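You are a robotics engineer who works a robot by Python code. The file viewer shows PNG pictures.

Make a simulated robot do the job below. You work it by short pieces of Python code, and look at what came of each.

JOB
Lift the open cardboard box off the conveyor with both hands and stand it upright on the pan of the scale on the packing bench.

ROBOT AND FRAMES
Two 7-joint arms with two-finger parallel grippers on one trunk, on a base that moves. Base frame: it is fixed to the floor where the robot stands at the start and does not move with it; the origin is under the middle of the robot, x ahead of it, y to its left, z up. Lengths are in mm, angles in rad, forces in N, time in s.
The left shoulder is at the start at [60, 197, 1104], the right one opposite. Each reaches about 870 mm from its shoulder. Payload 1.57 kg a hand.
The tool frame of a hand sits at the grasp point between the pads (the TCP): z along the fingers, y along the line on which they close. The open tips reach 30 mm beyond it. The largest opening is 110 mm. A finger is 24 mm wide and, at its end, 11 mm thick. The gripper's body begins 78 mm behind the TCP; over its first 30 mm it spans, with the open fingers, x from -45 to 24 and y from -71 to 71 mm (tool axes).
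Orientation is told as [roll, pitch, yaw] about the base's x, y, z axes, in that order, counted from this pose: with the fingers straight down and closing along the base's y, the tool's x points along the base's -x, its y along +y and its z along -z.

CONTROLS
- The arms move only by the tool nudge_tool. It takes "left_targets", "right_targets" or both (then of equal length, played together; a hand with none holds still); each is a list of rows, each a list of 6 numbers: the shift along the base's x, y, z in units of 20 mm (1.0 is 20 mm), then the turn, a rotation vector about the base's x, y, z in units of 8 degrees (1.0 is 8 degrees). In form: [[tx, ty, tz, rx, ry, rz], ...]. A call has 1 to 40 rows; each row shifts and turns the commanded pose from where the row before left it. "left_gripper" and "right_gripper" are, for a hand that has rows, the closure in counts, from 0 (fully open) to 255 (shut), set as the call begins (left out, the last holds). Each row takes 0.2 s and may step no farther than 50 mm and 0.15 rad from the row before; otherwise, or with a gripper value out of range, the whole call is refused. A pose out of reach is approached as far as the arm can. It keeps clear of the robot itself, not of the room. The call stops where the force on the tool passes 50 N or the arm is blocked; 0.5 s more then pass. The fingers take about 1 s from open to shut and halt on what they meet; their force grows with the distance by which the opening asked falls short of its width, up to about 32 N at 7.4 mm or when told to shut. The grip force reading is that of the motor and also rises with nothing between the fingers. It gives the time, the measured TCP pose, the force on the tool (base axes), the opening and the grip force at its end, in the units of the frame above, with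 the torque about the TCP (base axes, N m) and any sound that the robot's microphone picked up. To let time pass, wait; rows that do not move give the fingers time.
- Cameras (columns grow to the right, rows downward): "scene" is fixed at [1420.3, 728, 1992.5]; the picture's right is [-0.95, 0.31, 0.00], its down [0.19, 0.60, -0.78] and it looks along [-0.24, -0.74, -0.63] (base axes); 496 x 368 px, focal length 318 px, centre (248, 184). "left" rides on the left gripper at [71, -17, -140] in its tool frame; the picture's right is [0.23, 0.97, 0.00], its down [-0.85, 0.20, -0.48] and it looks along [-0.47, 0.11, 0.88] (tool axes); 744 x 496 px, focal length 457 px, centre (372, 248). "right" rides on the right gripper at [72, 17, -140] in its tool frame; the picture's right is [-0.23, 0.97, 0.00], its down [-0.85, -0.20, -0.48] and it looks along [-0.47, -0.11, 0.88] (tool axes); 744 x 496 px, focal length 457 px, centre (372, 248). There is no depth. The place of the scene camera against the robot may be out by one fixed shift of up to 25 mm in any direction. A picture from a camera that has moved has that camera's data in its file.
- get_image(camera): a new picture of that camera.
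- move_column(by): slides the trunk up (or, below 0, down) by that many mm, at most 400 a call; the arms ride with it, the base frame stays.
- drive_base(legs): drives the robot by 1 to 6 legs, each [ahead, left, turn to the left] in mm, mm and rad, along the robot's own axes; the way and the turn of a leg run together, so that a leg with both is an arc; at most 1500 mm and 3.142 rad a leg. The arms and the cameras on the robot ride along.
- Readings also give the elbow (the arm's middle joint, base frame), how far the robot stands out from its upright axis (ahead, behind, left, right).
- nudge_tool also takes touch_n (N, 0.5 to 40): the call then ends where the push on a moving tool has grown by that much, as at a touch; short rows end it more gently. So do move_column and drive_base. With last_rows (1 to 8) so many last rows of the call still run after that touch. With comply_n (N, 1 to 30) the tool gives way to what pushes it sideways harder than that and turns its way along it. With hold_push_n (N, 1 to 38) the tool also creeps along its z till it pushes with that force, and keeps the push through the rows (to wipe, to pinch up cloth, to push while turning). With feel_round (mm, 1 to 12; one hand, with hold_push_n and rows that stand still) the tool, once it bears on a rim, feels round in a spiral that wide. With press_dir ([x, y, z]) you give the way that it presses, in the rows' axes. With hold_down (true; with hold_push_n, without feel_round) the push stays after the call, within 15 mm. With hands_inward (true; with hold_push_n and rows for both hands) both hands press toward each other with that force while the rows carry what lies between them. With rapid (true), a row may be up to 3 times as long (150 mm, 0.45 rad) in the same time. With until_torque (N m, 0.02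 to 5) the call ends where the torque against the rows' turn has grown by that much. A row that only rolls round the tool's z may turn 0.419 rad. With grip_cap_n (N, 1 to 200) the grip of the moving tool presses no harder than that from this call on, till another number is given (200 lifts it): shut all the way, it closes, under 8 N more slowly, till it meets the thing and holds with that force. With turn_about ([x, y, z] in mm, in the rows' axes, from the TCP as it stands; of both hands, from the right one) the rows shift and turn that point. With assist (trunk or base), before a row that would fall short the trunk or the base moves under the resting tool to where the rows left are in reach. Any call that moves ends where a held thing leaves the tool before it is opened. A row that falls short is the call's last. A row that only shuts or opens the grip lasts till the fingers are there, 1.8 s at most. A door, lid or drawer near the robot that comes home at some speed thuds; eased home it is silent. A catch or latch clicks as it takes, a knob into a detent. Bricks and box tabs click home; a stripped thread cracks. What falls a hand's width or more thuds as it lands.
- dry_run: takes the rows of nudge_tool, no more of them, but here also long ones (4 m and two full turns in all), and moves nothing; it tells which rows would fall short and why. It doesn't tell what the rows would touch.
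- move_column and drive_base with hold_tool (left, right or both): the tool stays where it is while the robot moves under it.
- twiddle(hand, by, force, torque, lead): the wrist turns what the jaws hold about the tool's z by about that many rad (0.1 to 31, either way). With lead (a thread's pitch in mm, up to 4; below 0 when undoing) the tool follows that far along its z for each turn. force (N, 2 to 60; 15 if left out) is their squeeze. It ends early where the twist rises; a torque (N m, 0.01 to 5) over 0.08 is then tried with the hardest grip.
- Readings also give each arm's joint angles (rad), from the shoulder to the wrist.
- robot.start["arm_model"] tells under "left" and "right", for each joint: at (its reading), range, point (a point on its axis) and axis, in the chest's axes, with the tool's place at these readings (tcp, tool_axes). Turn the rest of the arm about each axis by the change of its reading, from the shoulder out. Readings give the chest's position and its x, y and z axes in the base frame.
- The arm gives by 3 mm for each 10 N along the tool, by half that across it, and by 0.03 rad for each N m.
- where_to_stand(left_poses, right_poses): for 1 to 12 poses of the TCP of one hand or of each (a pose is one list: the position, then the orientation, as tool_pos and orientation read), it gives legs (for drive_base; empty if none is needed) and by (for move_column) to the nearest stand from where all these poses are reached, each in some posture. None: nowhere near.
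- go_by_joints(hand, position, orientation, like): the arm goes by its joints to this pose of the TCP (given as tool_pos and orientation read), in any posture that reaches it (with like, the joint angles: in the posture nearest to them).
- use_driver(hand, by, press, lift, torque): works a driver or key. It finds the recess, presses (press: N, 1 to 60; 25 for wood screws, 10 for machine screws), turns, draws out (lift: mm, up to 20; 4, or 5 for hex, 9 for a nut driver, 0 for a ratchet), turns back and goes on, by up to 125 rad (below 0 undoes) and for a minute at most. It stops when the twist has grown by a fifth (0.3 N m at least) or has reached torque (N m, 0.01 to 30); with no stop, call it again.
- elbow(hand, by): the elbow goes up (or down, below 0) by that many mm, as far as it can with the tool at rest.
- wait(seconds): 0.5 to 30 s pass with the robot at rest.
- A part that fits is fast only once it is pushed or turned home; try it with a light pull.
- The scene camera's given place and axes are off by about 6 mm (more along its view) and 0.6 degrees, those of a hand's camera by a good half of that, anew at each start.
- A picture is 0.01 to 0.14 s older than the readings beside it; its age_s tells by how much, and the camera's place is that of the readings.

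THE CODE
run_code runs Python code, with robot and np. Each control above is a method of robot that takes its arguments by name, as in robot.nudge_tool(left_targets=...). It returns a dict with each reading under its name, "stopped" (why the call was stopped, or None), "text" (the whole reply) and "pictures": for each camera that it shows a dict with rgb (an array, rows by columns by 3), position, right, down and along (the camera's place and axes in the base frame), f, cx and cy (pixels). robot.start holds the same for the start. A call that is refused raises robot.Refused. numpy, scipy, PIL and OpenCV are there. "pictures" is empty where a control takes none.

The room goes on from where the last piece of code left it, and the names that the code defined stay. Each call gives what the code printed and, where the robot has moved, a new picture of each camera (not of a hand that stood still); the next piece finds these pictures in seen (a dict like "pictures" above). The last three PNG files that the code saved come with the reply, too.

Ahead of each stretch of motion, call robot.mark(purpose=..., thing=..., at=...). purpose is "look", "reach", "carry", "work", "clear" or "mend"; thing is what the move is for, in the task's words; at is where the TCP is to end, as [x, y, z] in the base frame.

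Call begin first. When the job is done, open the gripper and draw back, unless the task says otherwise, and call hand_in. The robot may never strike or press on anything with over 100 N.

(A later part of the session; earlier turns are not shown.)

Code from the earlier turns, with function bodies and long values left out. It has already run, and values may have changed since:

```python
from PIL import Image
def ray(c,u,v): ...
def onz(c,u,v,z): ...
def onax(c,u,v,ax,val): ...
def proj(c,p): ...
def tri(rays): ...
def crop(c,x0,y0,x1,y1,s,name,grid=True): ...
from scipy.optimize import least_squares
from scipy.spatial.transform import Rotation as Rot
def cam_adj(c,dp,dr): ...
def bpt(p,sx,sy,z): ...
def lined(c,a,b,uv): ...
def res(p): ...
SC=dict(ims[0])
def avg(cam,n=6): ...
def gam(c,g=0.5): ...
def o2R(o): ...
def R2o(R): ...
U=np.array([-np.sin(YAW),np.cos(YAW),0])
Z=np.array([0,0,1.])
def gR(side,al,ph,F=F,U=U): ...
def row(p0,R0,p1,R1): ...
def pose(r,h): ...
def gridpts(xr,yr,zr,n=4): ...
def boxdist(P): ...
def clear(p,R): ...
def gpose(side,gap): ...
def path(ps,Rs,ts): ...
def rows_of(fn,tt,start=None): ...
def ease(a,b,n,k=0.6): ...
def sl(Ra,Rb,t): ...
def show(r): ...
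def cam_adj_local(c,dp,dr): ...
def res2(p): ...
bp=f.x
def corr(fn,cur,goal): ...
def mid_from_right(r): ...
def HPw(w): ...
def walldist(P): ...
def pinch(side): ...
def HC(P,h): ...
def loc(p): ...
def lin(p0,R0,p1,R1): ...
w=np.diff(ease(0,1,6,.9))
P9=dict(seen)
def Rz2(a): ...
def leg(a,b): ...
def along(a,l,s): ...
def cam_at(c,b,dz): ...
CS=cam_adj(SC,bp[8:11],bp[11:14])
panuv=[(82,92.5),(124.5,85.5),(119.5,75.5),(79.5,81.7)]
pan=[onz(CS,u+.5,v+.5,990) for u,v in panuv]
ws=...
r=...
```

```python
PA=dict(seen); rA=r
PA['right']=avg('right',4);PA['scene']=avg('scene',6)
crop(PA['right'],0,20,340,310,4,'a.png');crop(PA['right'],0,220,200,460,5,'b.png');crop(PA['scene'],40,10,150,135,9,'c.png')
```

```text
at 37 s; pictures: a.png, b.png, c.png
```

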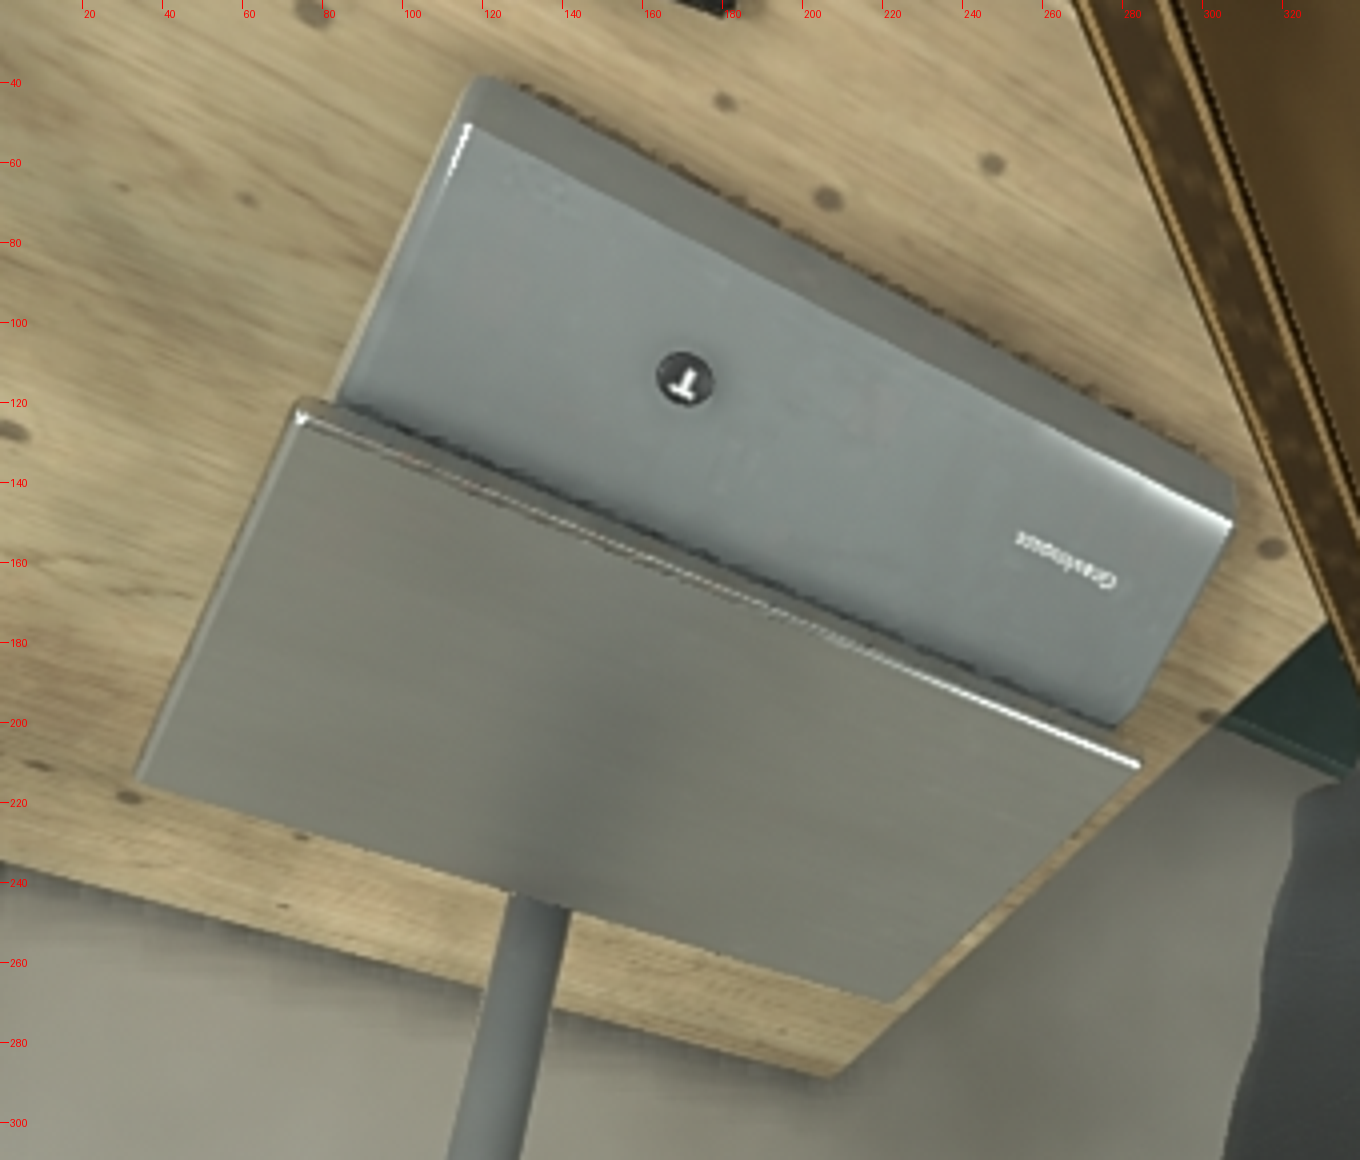

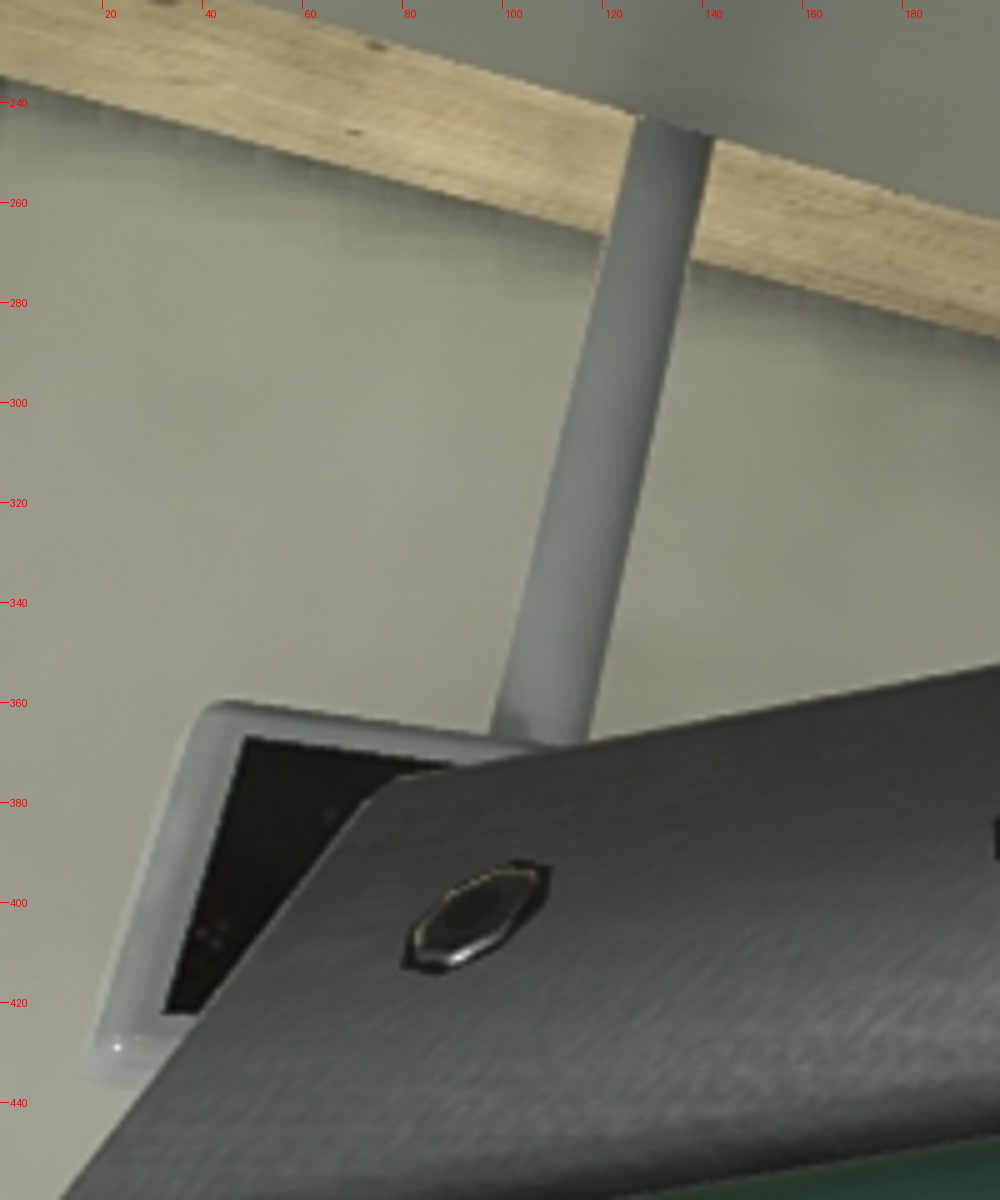

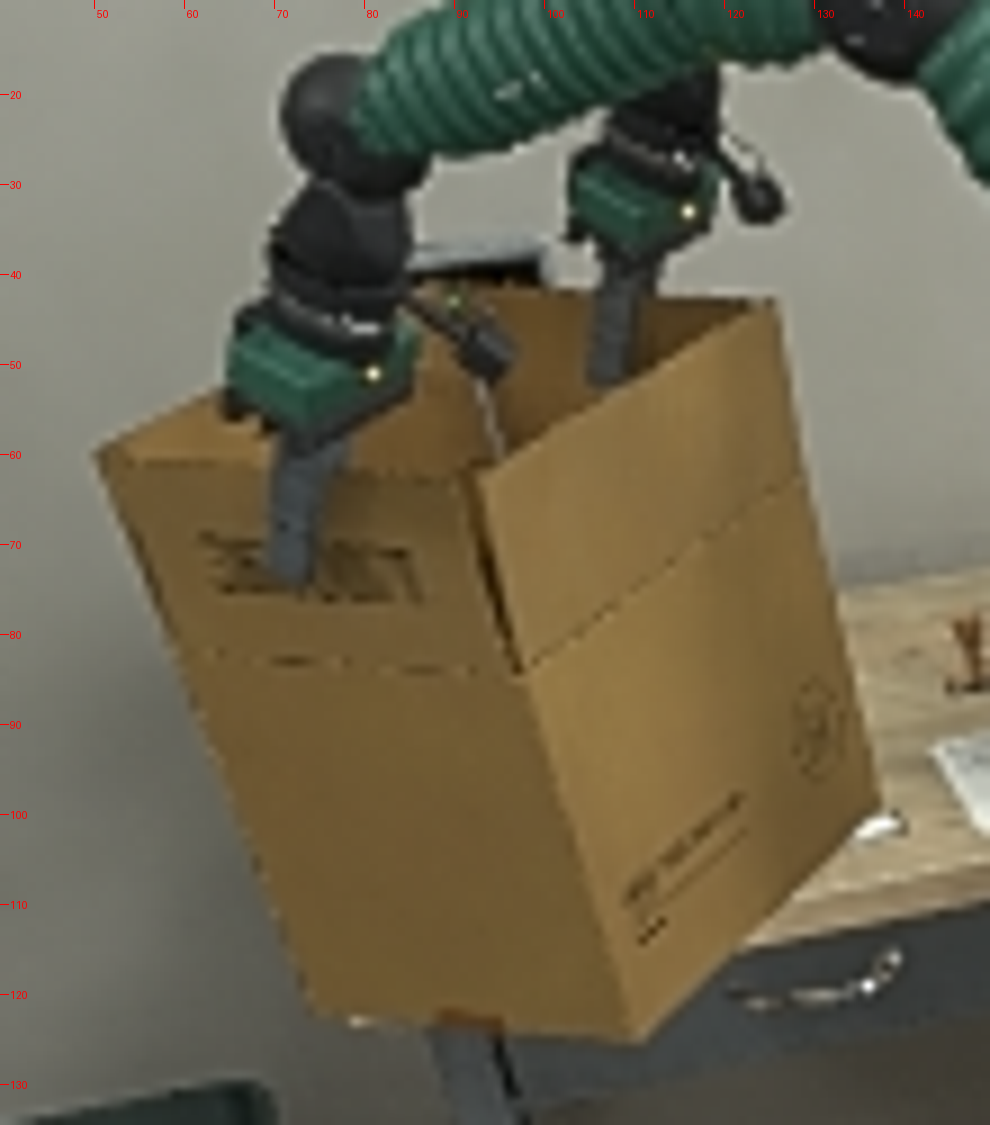

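```python
def boxpose(r):
    a,b=pose(r,'left')[0],pose(r,'right')[0]; m=(a+b)/2; d=a-b
    return m,np.arctan2(-d[0],d[1])
m,yw=boxpose(rA);print(m,yw)
hb=[m[0],m[1],yw,233,359]; zb=m[2]-1023.7+703
def res3(p):
    cs=cam_adj(SC,p[0:3],p[3:6]); cr=cam_adj_local(PA['right'],p[6:9],p[9:12])
    pn=p[12:17];zp=p[17]; h=np.array([.5,.5]); r=[]
    for (sx,sy,dz),uv in[((1,1,0),(74.5,122.3)),((-1,1,0),(110.5,125.7)),((-1,-1,0),(137.5,99)),((-1,1,241),(97.5,84.3)),((-1,-1,241),(129.5,62)),((1,1,357),(49.8,59.7)),((-1,-1,357),(125.7,42.6))]:
        r+=list((proj(cs,bpt(hb,sx,sy,zb+dz))-uv-h)/.8)
    for (sx,sy),uv,uv2 in zip([(-1,1),(-1,-1),(1,-1),(1,1)],panuv,[(285.5,211),(72.5,123),(32.5,215),(223,271)]):
        q=bpt(pn,sx,sy,zp); r+=list((proj(cs,q)-uv-h)/.7)+list((proj(cr,q)-uv2-h)/1.5)
    for q,uv,uv2 in[(p[18:21],(71.3,85.5),(207.5,289)),(p[21:24],(114,94.7),(171,114)),(p[24:27],(101.7,47.7),(48.5,367)),(p[27:30],(99.2,37.7),(32,422)),(p[30:33],(123.5,105.5),(184,17))]:
        r+=list((proj(cs,q)-uv-h)/.7)+list((proj(cr,q)-uv2-h)/1.5)
    r+=list((p[0:3]-bp[8:11])/[18,18,8])+list((p[3:6]-bp[11:14])/[.005,.005,.01])+list((p[6:9]-bp[14:17]/2)/3)+list((p[9:12]-bp[17:20])/.005)
    return np.array(r)
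p0=np.r_[bp[8:20],1770,-2030,-1.43,245,318,990,2055,-2312,900,1680,-1890,960,1720,-2170,1250,1720,-2170,1330,1630,-1780,905]
f3=least_squares(res3,p0,x_scale='jac');np.set_printoptions(precision=3,suppress=True)
print(f3.x[:12]);print(f3.x[12:18]);print(f3.x[18:].reshape(-1,3));print(f3.fun);print(np.sqrt(np.diag(np.linalg.inv(f3.jac.T@f3.jac)))[12:18])
pp=f3.x[12:18];PF=np.array([np.cos(pp[2]),np.sin(pp[2]),0]);PU=np.cross(Z,PF);PC=np.array([pp[0],pp[1],0])
for q in f3.x[18:].reshape(-1,3): print((q-PC)@PF,(q-PC)@PU,q[2])
cr=cam_adj_local(PA['right'],f3.x[6:9],f3.x[9:12])
for uv in[(134.5,245),(107.5,366)]:
    o,d=ray(cr,*uv);q=o+d*((PC-o)@PU)/(d@PU);print('pole',(q-PC)@PF,q[2])
```

```text
[ 1686.7 -1285.1  1403.8] -0.4902878610470057
[  3.468   0.835 -12.247  -0.     -0.002  -0.004  -0.789   2.884  -0.115
  -0.002   0.002   0.003]
[ 1759.865 -1958.608    -1.416   225.378   313.822  1007.167]
[[ 2046.487 -2282.89    903.285]
 [ 1677.998 -1809.922   964.307]
 [ 1700.426 -2082.129  1238.133]
 [ 1698.004 -2073.388  1313.236]
 [ 1625.467 -1705.108   914.437]]
[-0.777 -0.388  0.192 -0.494  0.442  0.238  0.881  0.519 -0.299  0.318
  0.158  0.237 -1.337 -0.311 -0.137 -0.117  0.001 -0.072  0.598 -0.831
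  0.174 -0.007  0.51   0.006  0.227  0.075 -0.336  0.622 -0.315  0.024
 -0.057 -0.056 -0.019 -0.055  0.334  0.045  0.084  0.095  0.126  0.174
  0.023  0.092  0.034  0.157  0.     0.061 -0.345  0.004 -0.083 -0.073
  0.165 -0.063 -0.354  0.533  0.379  0.041  0.257  0.233  0.219 -0.278
  0.361 -0.137]
[ 4.465 10.313  0.008  5.075  4.316  5.975]
364.6847667643579 233.0582609007185 903.2845995125213
-159.55216279178208 -57.90266847704503 964.3070119420338
112.84971933116525 -77.81552213199849 1238.1333976920507
103.83982979351664 -78.85725213607948 1313.2363201060934
-271.2261588621228 -93.60250146379073 914.4367055657469
pole 148.98962011305795 982.1218572273212
pole 143.87709971661297 1212.9787473507324
at 37 s; pictures: none, as the robot has not moved
```

```python
np.set_printoptions(precision=2,suppress=True)
b0=np.array(rA['robot x, y, heading']);off=Rz2(-b0[2])@(m[:2]-b0[:2]);dy=yw-b0[2];print(off,dy)
def stand(f_,u_,da=0):
    hd=pp[2]+da-dy; return np.r_[(PC+PF*f_+PU*u_)[:2]-Rz2(hd)@off,hd]
def cam_mv(c,a,b):
    R=Rot.from_euler('z',b[2]-a[2]).as_matrix();d=dict(c);d['position']=R@(c['position']-[a[0],a[1],0])+[b[0],b[1],0]
    for k in('right','down','along'): d[k]=R@c[k]
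    return d
pts=[bpt(pp,sx,sy,pp[5]) for sx,sy in[(-1,1),(-1,-1),(1,-1),(1,1)]]+[f3.x[24:27]]
end=stand(-45,25)
mid=np.array([1330,-1110,-.86])
for a,b in[(b0,mid),(mid,end)]:
    l=leg(a,b);print('leg',l)
    for s in(.25,.5,.75,.9,1):
        q=along(a,l,s);bc=np.r_[q[:2]+Rz2(q[2])@off,q[2]+dy,234,360]
        cs_=np.array([bpt(bc,sx,sy,0)-PC for sx in(-1,1) for sy in(-1,1)])
        print('  ',q,'Fmax',round((cs_@PF).max()),'Umin',round((cs_@PU).min()),'baseF',round((np.r_[q[:2],0]-PC)@PF))
print([proj(cam_mv(PA['right'],b0,mid),p).round() for p in pts])
print('other box U',(np.array([1180,-1757,0])-PC)@PU)
```

```text
[669.29 196.22] 0.1477121389529943
leg [263.5123711214466, 154.82857666607293, -0.22199999999999998]
   [ 1107.91 -1054.35    -0.69] Fmax -409 Umin -120 baseF -994
   [ 1182.93 -1068.78    -0.75] Fmax -352 Umin -73 baseF -968
   [ 1257.04 -1087.35    -0.8 ] Fmax -294 Umin -29 baseF -939
   [ 1300.97 -1100.45    -0.84] Fmax -258 Umin -3 baseF -919
   [ 1330.   -1110.      -0.86] Fmax -234 Umin 13 baseF -905
leg [215.0306420794129, 187.96455433364085, -0.7033283501083062]
   [ 1399.44 -1126.23    -1.04] Fmax -138 Umin -12 baseF -878
   [ 1464.97 -1154.35    -1.21] Fmax -53 Umin -49 baseF -840
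   [ 1524.56 -1193.5     -1.39] Fmax 18 Umin -97 baseF -792
   [ 1556.7  -1221.8     -1.49] Fmax 52 Umin -131 baseF -759
   [ 1576.4  -1242.48    -1.56] Fmax 72 Umin -155 baseF -736
[array([305.,  81.]), array([-16., -42.]), array([  5., 132.]), array([251., 195.]), array([ 20., 305.])]
other box U -541.7365674174538
at 37 s; pictures: none, as the robot has not moved
```

```python
mid=np.array([1320,-1105,-.89])
TGT=PC-PF*15
robot.mark(purpose='carry',thing='open cardboard box',at=[float(v) for v in TGT+PU*178+Z*1328])
r=robot.drive_base(legs=[leg(b0,mid)]); show(r)
```

```text
stopped None t 39.2
left [2014.4, -1374.9, 1402.3] [0.002, -0.488, -0.752] F [0.6, 1.5, -1.4] T [0.0, -0.09, -0.05] w 2.8 q [0.44, 0.52, 0.176, 1.398, -0.023, 0.742, -0.148] elb [1682.0, -1114.2, 1692.6]
right [1771.5, -1634.3, 1404.0] [-0.011, -0.484, -0.747] F [-0.9, -0.3, -1.5] T [-0.03, 0.05, 0.02] w 3.1 q [-0.435, 0.768, -0.138, 0.969, -0.012, 0.932, 0.213] elb [1424.2, -1384.8, 1639.1]
[1328.4, -1101.4, -0.895] [-933.0, 57.0] [719.0, 331.0, 424.0, 290.0]
at 39 s; pictures: scene, right, left
```

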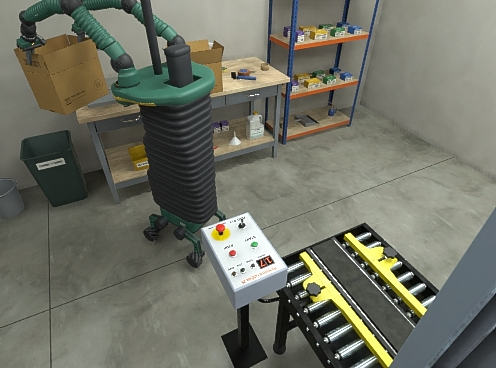

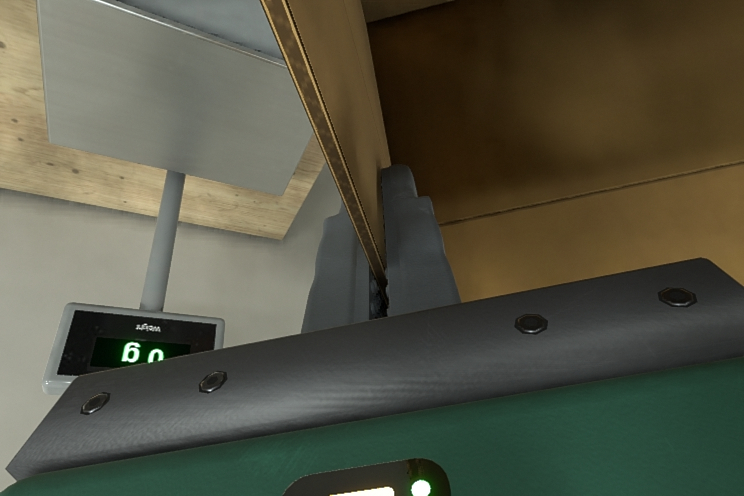

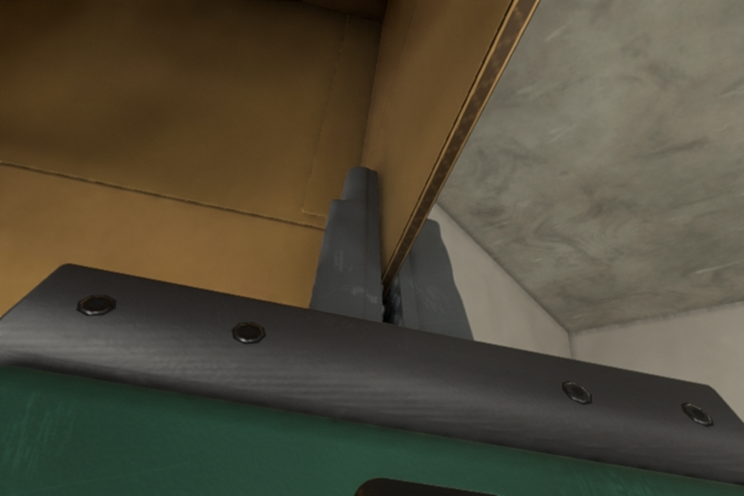

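```python
PB=dict(seen); rB=r
ca=cam_adj_local(PA['right'],f3.x[6:9],f3.x[9:12]);cb=cam_adj_local(PB['right'],f3.x[6:9],f3.x[9:12])
def ploc(q): return np.array([(q-PC)@PF,(q-PC)@PU,q[2]])
for n,a,b in[('pan BR',(32.5,215),(48.5,144)),('pan BL',(223,271),(283,195.5)),('bench',(207.5,289),(284,239.5)),('disp lo',(48.5,367),(74.5,309)),('disp hi',(32,422),(57,374.5))]:
    q,e=tri([ray(ca,a[0]+.5,a[1]+.5),ray(cb,b[0]+.5,b[1]+.5)]);print(n,ploc(q),np.round(e,1))
for uv in[(48.5,144),(283,195.5),(100,1),(285,66),(38,1)]: print(uv,ploc(onz(cb,uv[0]+.5,uv[1]+.5,1007)))
for z in(1225,1230,1235,1240):print([ploc(onz(cb,*uv,z)) for uv in[(75,309.5),(216.5,324.5)]])
crop(PB['right'],20,120,320,410,4,'a.png')
```

```text
pan BR [ 127.8  -157.23  997.22] [0.1 0.1]
pan BL [123.12 163.46 999.04] [1. 1.]
bench [406.93 252.35 876.34] [2.3 2.3]
disp lo [ 131.95  -75.33 1230.73] [0.5 0.5]
disp hi [ 138.22  -74.64 1304.28] [0.2 0.2]
(48.5, 144) [ 117.02 -154.31 1007.  ]
(283, 195.5) [ 113.23  161.35 1007.  ]
(100, 1) [-110.45  -98.14 1007.  ]
(285, 66) [-110.34   94.04 1007.  ]
(38, 1) [ -87.18 -151.94 1007.  ]
[array([ 142.9 ,  -76.52, 1225.  ]), array([ 144.91,   82.71, 1225.  ])]
[array([ 132.34,  -75.18, 1230.  ]), array([ 134.31,   81.11, 1230.  ])]
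[array([ 121.77,  -73.84, 1235.  ]), array([ 123.71,   79.51, 1235.  ])]
[array([ 111.21,  -72.49, 1240.  ]), array([ 113.11,   77.9 , 1240.  ])]
at 39 s; pictures: a.png
```

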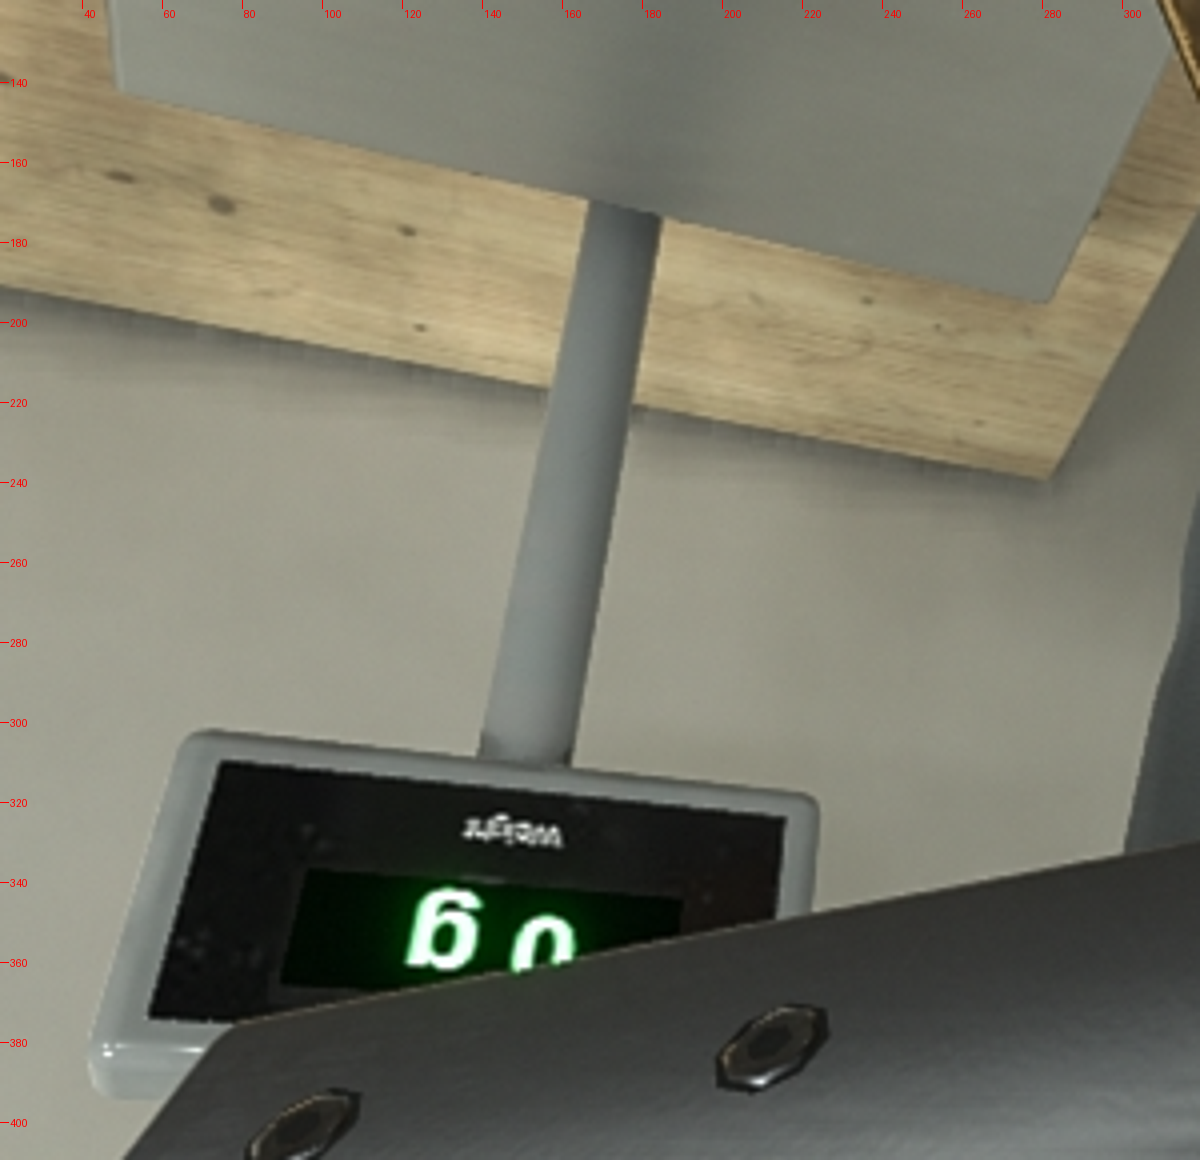

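```python
b1=np.array(r['robot x, y, heading']);m,yw=boxpose(r);off=Rz2(-b1[2])@(m[:2]-b1[:2]);dy=yw-b1[2];print(off,dy)
off=(off+np.array([669.3,196.2]))/2;dy=0.147
end=stand(-42,22,-0.003)
TGT=PC-PF*12+PU*3
robot.mark(purpose='carry',thing='open cardboard box',at=[float(v) for v in TGT+PU*178+Z*1324])
r=robot.drive_base(legs=[leg(b1,end)]); show(r)
m,yw=boxpose(r);print(ploc(m),yw-pp[2])
```

```text
[667.72 188.26] 0.14243892412972003
stopped None t 42.1
left [1949.6, -1890.5, 1402.7] [0.002, -0.489, -1.416] F [0.2, 1.1, -0.9] T [0.02, 0.04, -0.09] w 2.9 q [0.442, 0.522, 0.178, 1.396, -0.021, 0.744, -0.15] elb [1845.6, -1478.3, 1690.8]
right [1597.4, -1944.1, 1403.9] [-0.009, -0.483, -1.411] F [-0.6, -0.2, -1.4] T [0.03, 0.0, 0.03] w 3.1 q [-0.433, 0.768, -0.136, 0.969, -0.01, 0.93, 0.213] elb [1473.1, -1534.3, 1636.3]
[1574.9, -1251.8, -1.565] [-933.0, 57.0] [719.0, 308.0, 424.0, 295.0]
[ -38.7    19.86 1403.3 ] -0.004152707372312658
at 42 s; pictures: scene, right, left
```

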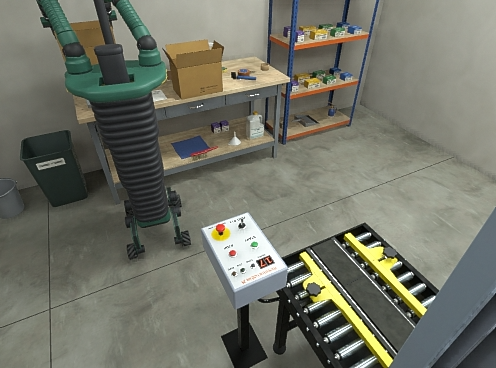

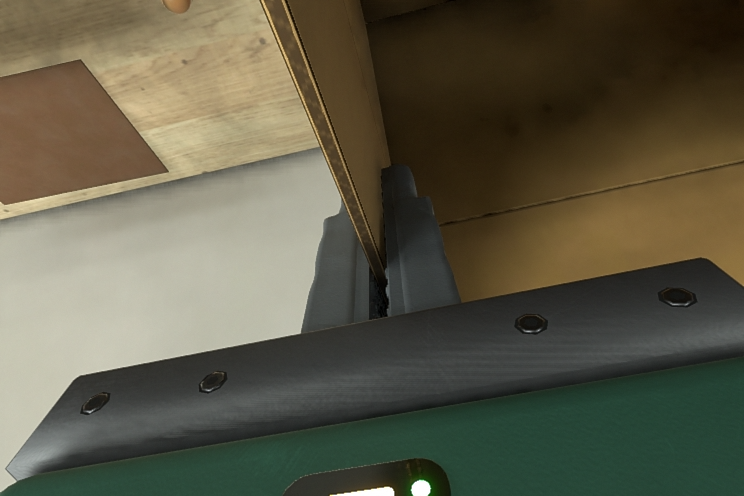

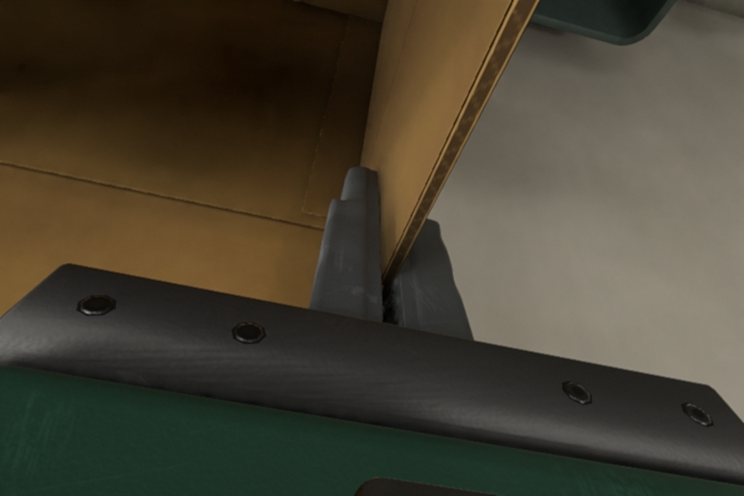

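```python
PD=dict(seen)
cd=cam_adj_local(PD['right'],f3.x[6:9],f3.x[9:12])
e_now=[ploc(onz(cd,*uv,900)) for uv in[(0,220),(318,147)]];e_old=[ploc(onz(cb,*uv,900)) for uv in[(0,187),(284,239.5)]]
print(e_now,e_old)
d=TGT+Z*1343-m;print(d)
s=ease(0,1,7,.8);pth=np.c_[np.outer(1-(1-s)**1.6,d[:2]),s*d[2]]
rows=[list(v/20)+[0,0,0] for v in np.diff(pth,axis=0)]
down=[[0,0,-.1,0,0,0]]*20
dr=robot.dry_run(left_targets=rows+down,right_targets=rows+down);print(dr['text'])
if 'every row' in dr['text'] and abs(e_now[1][0]-e_old[0][0])<12:
    r=robot.nudge_tool(left_targets=rows,right_targets=rows);show(r);m,yw=boxpose(r);print(ploc(m))
    if r['stopped'] is None and np.linalg.norm((m-TGT)[:2])<8:
        r=robot.nudge_tool(left_targets=down,right_targets=down,touch_n=2.5);show(r);m,yw=boxpose(r);print(ploc(m))
```

```text
[array([ 374.43, -911.74,  900.  ]), array([ 375.55, -287.77,  900.  ])] [array([ 372.85, -266.63,  900.  ]), array([370.95, 242.05, 900.  ])]
[-12.53 -28.99 -60.3 ]
every row is in reach
stopped None t 44.4
left [1935.1, -1919.3, 1340.9] [-0.001, -0.49, -1.414] F [-1.0, -0.7, -1.1] T [-0.05, 0.04, -0.05] w 3.1 q [0.377, 0.656, 0.15, 1.372, -0.052, 0.628, -0.096] elb [1848.6, -1513.2, 1661.9]
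right [1584.4, -1972.1, 1343.9] [-0.007, -0.487, -1.411] F [0.6, 0.3, -1.3] T [0.07, -0.02, 0.03] w 3.1 q [-0.38, 0.902, -0.119, 0.918, 0.005, 0.843, 0.176] elb [1471.8, -1558.9, 1603.3]
[1574.7, -1251.9, -1.565] [-933.0, 57.0] [747.0, 308.0, 410.0, 295.0]
[ -12.77    1.88 1342.4 ]
stopped stopped in row 10 (left hand): the force on the tool changed by as much as was asked; the commanded pose now lies on the row's line, as far along as the tool got t 47.0
left [1935.6, -1918.7, 1328.1] [0.002, -0.491, -1.418] F [0.4, -0.5, -1.1] T [-0.09, -0.02, -0.08] w 3.1 q [0.375, 0.675, 0.147, 1.393, -0.056, 0.588, -0.098] elb [1849.8, -1516.3, 1661.1]
right [1583.6, -1971.9, 1328.1] [-0.007, -0.489, -1.411] F [-1.2, 0.1, -0.7] T [-0.04, 0.01, -0.03] w 3.1 q [-0.384, 0.913, -0.12, 0.951, 0.003, 0.798, 0.182] elb [1476.2, -1562.6, 1598.7]
[1574.7, -1251.8, -1.565] [-933.0, 57.0] [746.0, 308.0, 410.0, 295.0]
[ -13.19    1.8  1328.1 ]
at 47 s; pictures: scene, right, left
```

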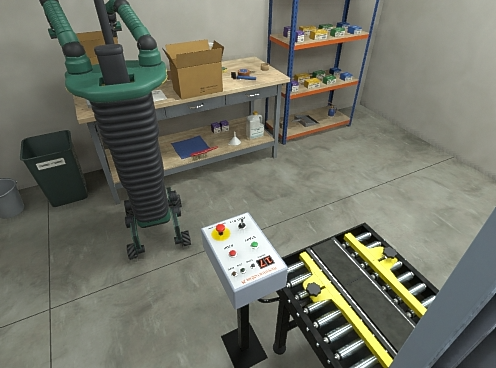

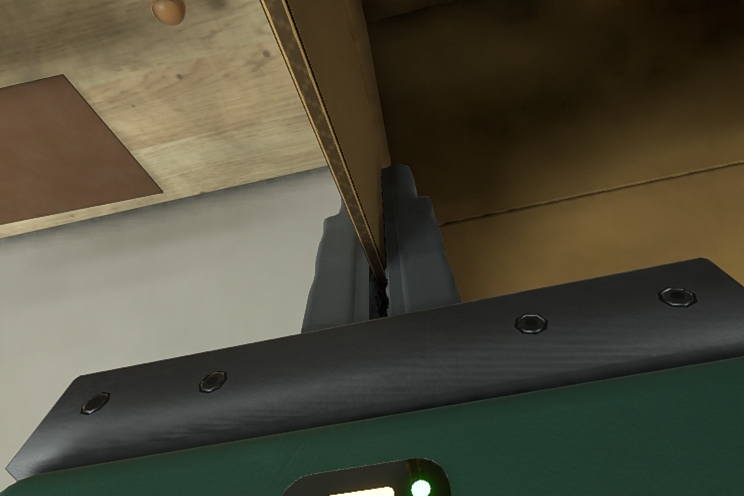

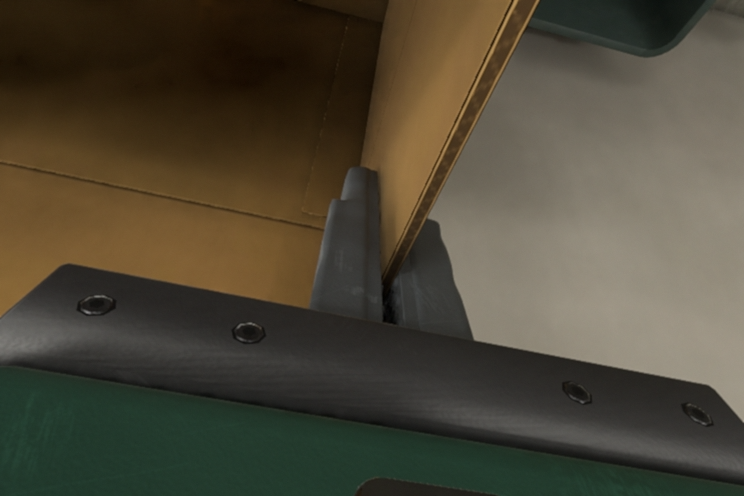

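```python
rows=[[0,0,-.075,0,0,0]]+[[0]*6]*3
r=robot.nudge_tool(left_targets=rows,right_targets=rows);show(r);print({k:v for k,v in r.items() if 'mean' in k})
```

```text
stopped None t 48.0
left [1935.7, -1916.9, 1327.4] [0.004, -0.491, -1.415] F [0.1, -0.6, 1.7] T [-0.13, -0.03, -0.04] w 3.1 q [0.374, 0.674, 0.147, 1.395, -0.056, 0.586, -0.096] elb [1849.8, -1516.3, 1661.1]
right [1584.3, -1971.3, 1326.3] [-0.009, -0.488, -1.411] F [-0.2, -0.6, 0.7] T [0.04, -0.01, 0.12] w 3.1 q [-0.384, 0.915, -0.12, 0.953, 0.003, 0.796, 0.182] elb [1475.2, -1564.5, 1598.1]
[1574.7, -1251.9, -1.565] [-933.0, 57.0] [745.0, 308.0, 410.0, 295.0]
{'left_mean force': [0.58, 0.06, 2.17], 'right_mean force': [-1.09, -0.75, 0.63]}
at 48 s; pictures: scene
```

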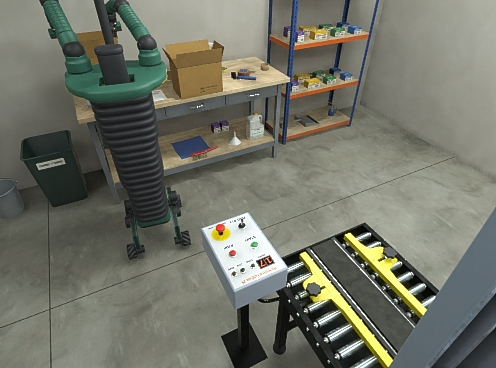

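```python
fs={}
for h,s in(('left',1),('right',-1)):
    p,R=pose(r,h)
    fs[h]=path([p,p-R[:,2]*75,p-PF*120+Z*122,p-PF*340+Z*125+s*PU*35],[R]*4,[0,.75,1.8,4])
tt=ease(0,4,15,.7)
print([ploc(fs['left'](t)[0]).round() for t in tt])
a,b=rows_of(fs['left'],tt),rows_of(fs['right'],tt)
dr=robot.dry_run(left_targets=a,right_targets=b);print(dr['text'])
if 'every row' in dr['text']:
    robot.mark(purpose='clear',thing='open cardboard box',at=[float(v) for v in fs['left'](4)[0]])
    r=robot.nudge_tool(left_targets=[[0]*6],right_targets=[[0]*6],left_gripper=0,right_gripper=0);show(r)
    if min(r['left_grip_width'],r['right_grip_width'])>50:
        r=robot.nudge_tool(left_targets=a,right_targets=b);print(r['text'])
```

```text
[array([ -14.,  180., 1327.]), array([ -19.,  180., 1338.]), array([ -26.,  180., 1355.]), array([ -37.,  180., 1376.]), array([ -53.,  180., 1398.]), array([ -75.,  179., 1419.]), array([-104.,  179., 1437.]), array([-136.,  180., 1450.]), array([-170.,  183., 1458.]), array([-205.,  187., 1462.]), array([-239.,  193., 1463.]), array([-271.,  198., 1462.]), array([-299.,  204., 1459.]), array([-323.,  209., 1456.]), array([-342.,  213., 1454.]), array([-354.,  215., 1452.])]
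every row is in reach
stopped None t 49.5
left [1935.5, -1916.7, 1327.5] [-0.001, -0.487, -1.414] F [1.3, -0.6, 0.5] T [-0.01, 0.01, -0.01] w 109.3 q [0.375, 0.674, 0.148, 1.393, -0.054, 0.593, -0.098] elb [1849.8, -1516.3, 1661.1]
right [1583.3, -1972.1, 1325.7] [-0.001, -0.486, -1.411] F [-0.3, -0.1, 0.7] T [0.0, -0.01, 0.0] w 109.7 q [-0.38, 0.913, -0.115, 0.958, 0.007, 0.792, 0.178] elb [1473.4, -1560.3, 1600.5]
[1574.7, -1251.8, -1.565] [-933.0, 57.0] [753.0, 308.0, 428.0, 295.0]
t: 56.7
left_tool_pos: [1919.5, -1577.0, 1449.9]
left_orientation: [-0.001, -0.487, -1.414]
left_force: [1.0, 0.3, 0.0]
left_ft_torque: [-0.01, 0.02, -0.03]
left_grip_width: 109.3
left_grasp_force: 0.1
left_joint angles: [1.96, 1.3, 2.388, 2.356, -1.108, 1.532, 0.749]
left_elbow: [2050.9, -1219.9, 1546.5]
right_tool_pos: [1497.7, -1642.2, 1452.1]
right_orientation: [-0.004, -0.484, -1.412]
right_force: [-0.5, -0.3, -0.2]
right_ft_torque: [0.01, 0.02, 0.05]
right_grip_width: 109.7
right_grasp_force: 0.0
right_joint angles: [1.358, 0.686, 2.246, 2.25, -0.965, 1.143, 1.101]
right_elbow: [1205.4, -1379.0, 1694.3]
left joints allow a turn about the tool's z of: [3.84, -2.443]
right joints allow a turn about the tool's z of: [2.269, -4.363]
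trunk travel left (down, up): [-933.0, 57.0]
robot x, y, heading: [1574.7, -1251.8, -1.565]
stands out: [423.0, 308.0, 558.0, 441.0]
chest position: [1575.2, -1252.0, 1436.7]
chest axes: [[0.0074, -1.0, -0.0008], [1.0, 0.0074, -0.0009], [0.0009, -0.0008, 1.0]]
at 57 s; pictures: scene, right, left
```

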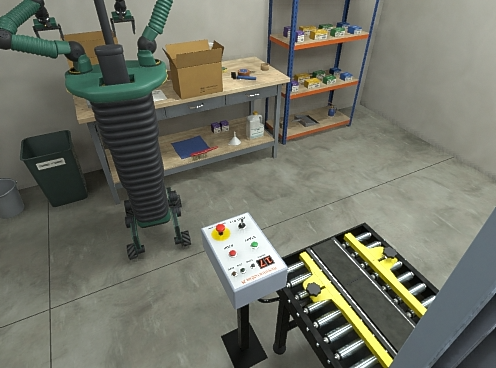

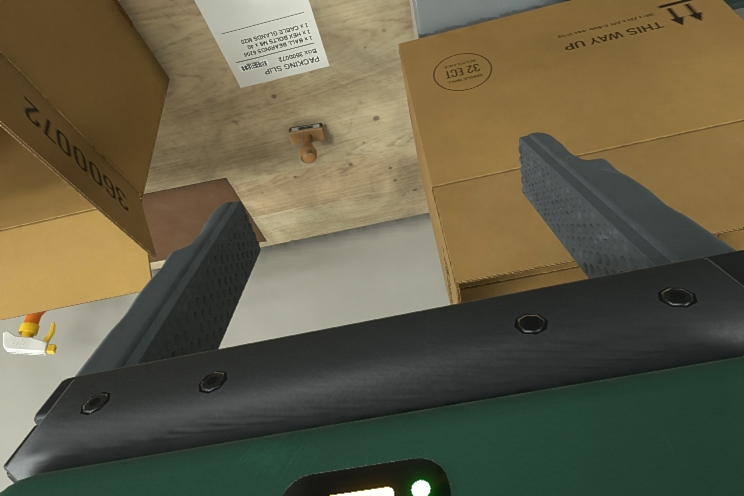

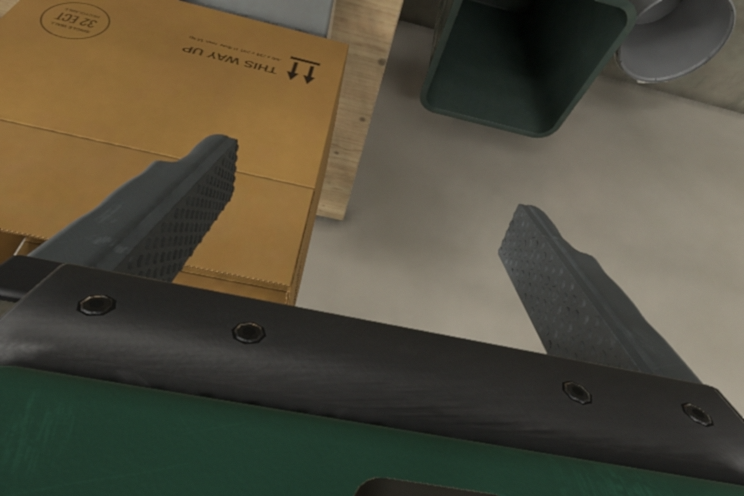

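```python
PE=dict(seen);cr=cam_adj_local(PE['right'],f3.x[6:9],f3.x[9:12]);cl=HC(PE,'left')
print('bottom',ploc(onz(cr,399,43,1007)),ploc(onz(cl,347,42,1007)))
print('crease',ploc(onz(cr,432,187,1248)),ploc(onz(cl,315,188,1248)))
print('scale sides',ploc(onz(cr,413,20,975)),ploc(onz(cl,335,20,975)))
print('stamp',ploc(onz(cr,308,134,915)),ploc(onz(cam_adj(SC,f3.x[:3],f3.x[3:6]),149,85,915)))
a=np.hstack([SC['rgb'][20:135,55:300],avg('scene',4)['rgb'][20:135,55:300]])
Image.fromarray(a).resize((a.shape[1]*4,a.shape[0]*4),Image.BICUBIC).save('a.png')
```

```text
bottom [-132.67 -172.77 1007.  ] [-134.63  175.18 1007.  ]
crease [-127.66 -174.21 1248.  ] [-128.84  179.   1248.  ]
scale sides [-138.87 -148.72  975.  ] [-139.89  153.84  975.  ]
stamp [  54.74 -353.32  915.  ] [  49.46 -362.09  915.  ]
at 57 s; pictures: a.png
```

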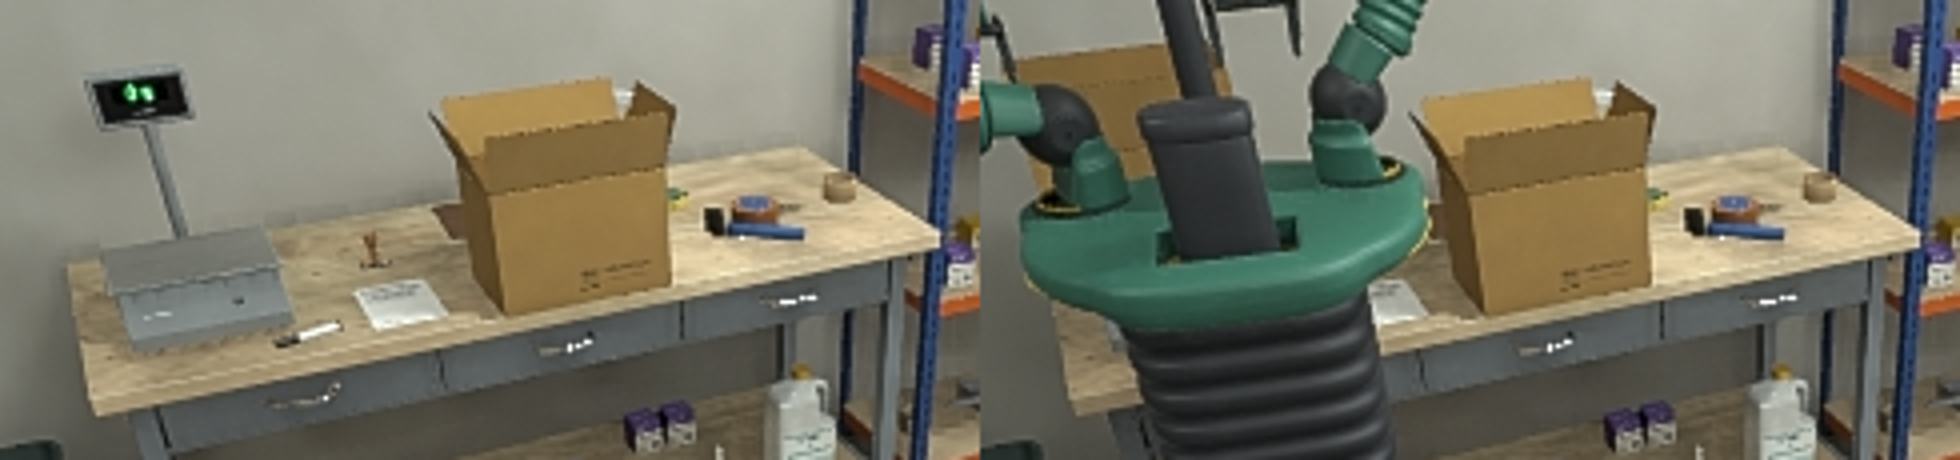

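Request:
hand_in()

```text
Handed in.
```

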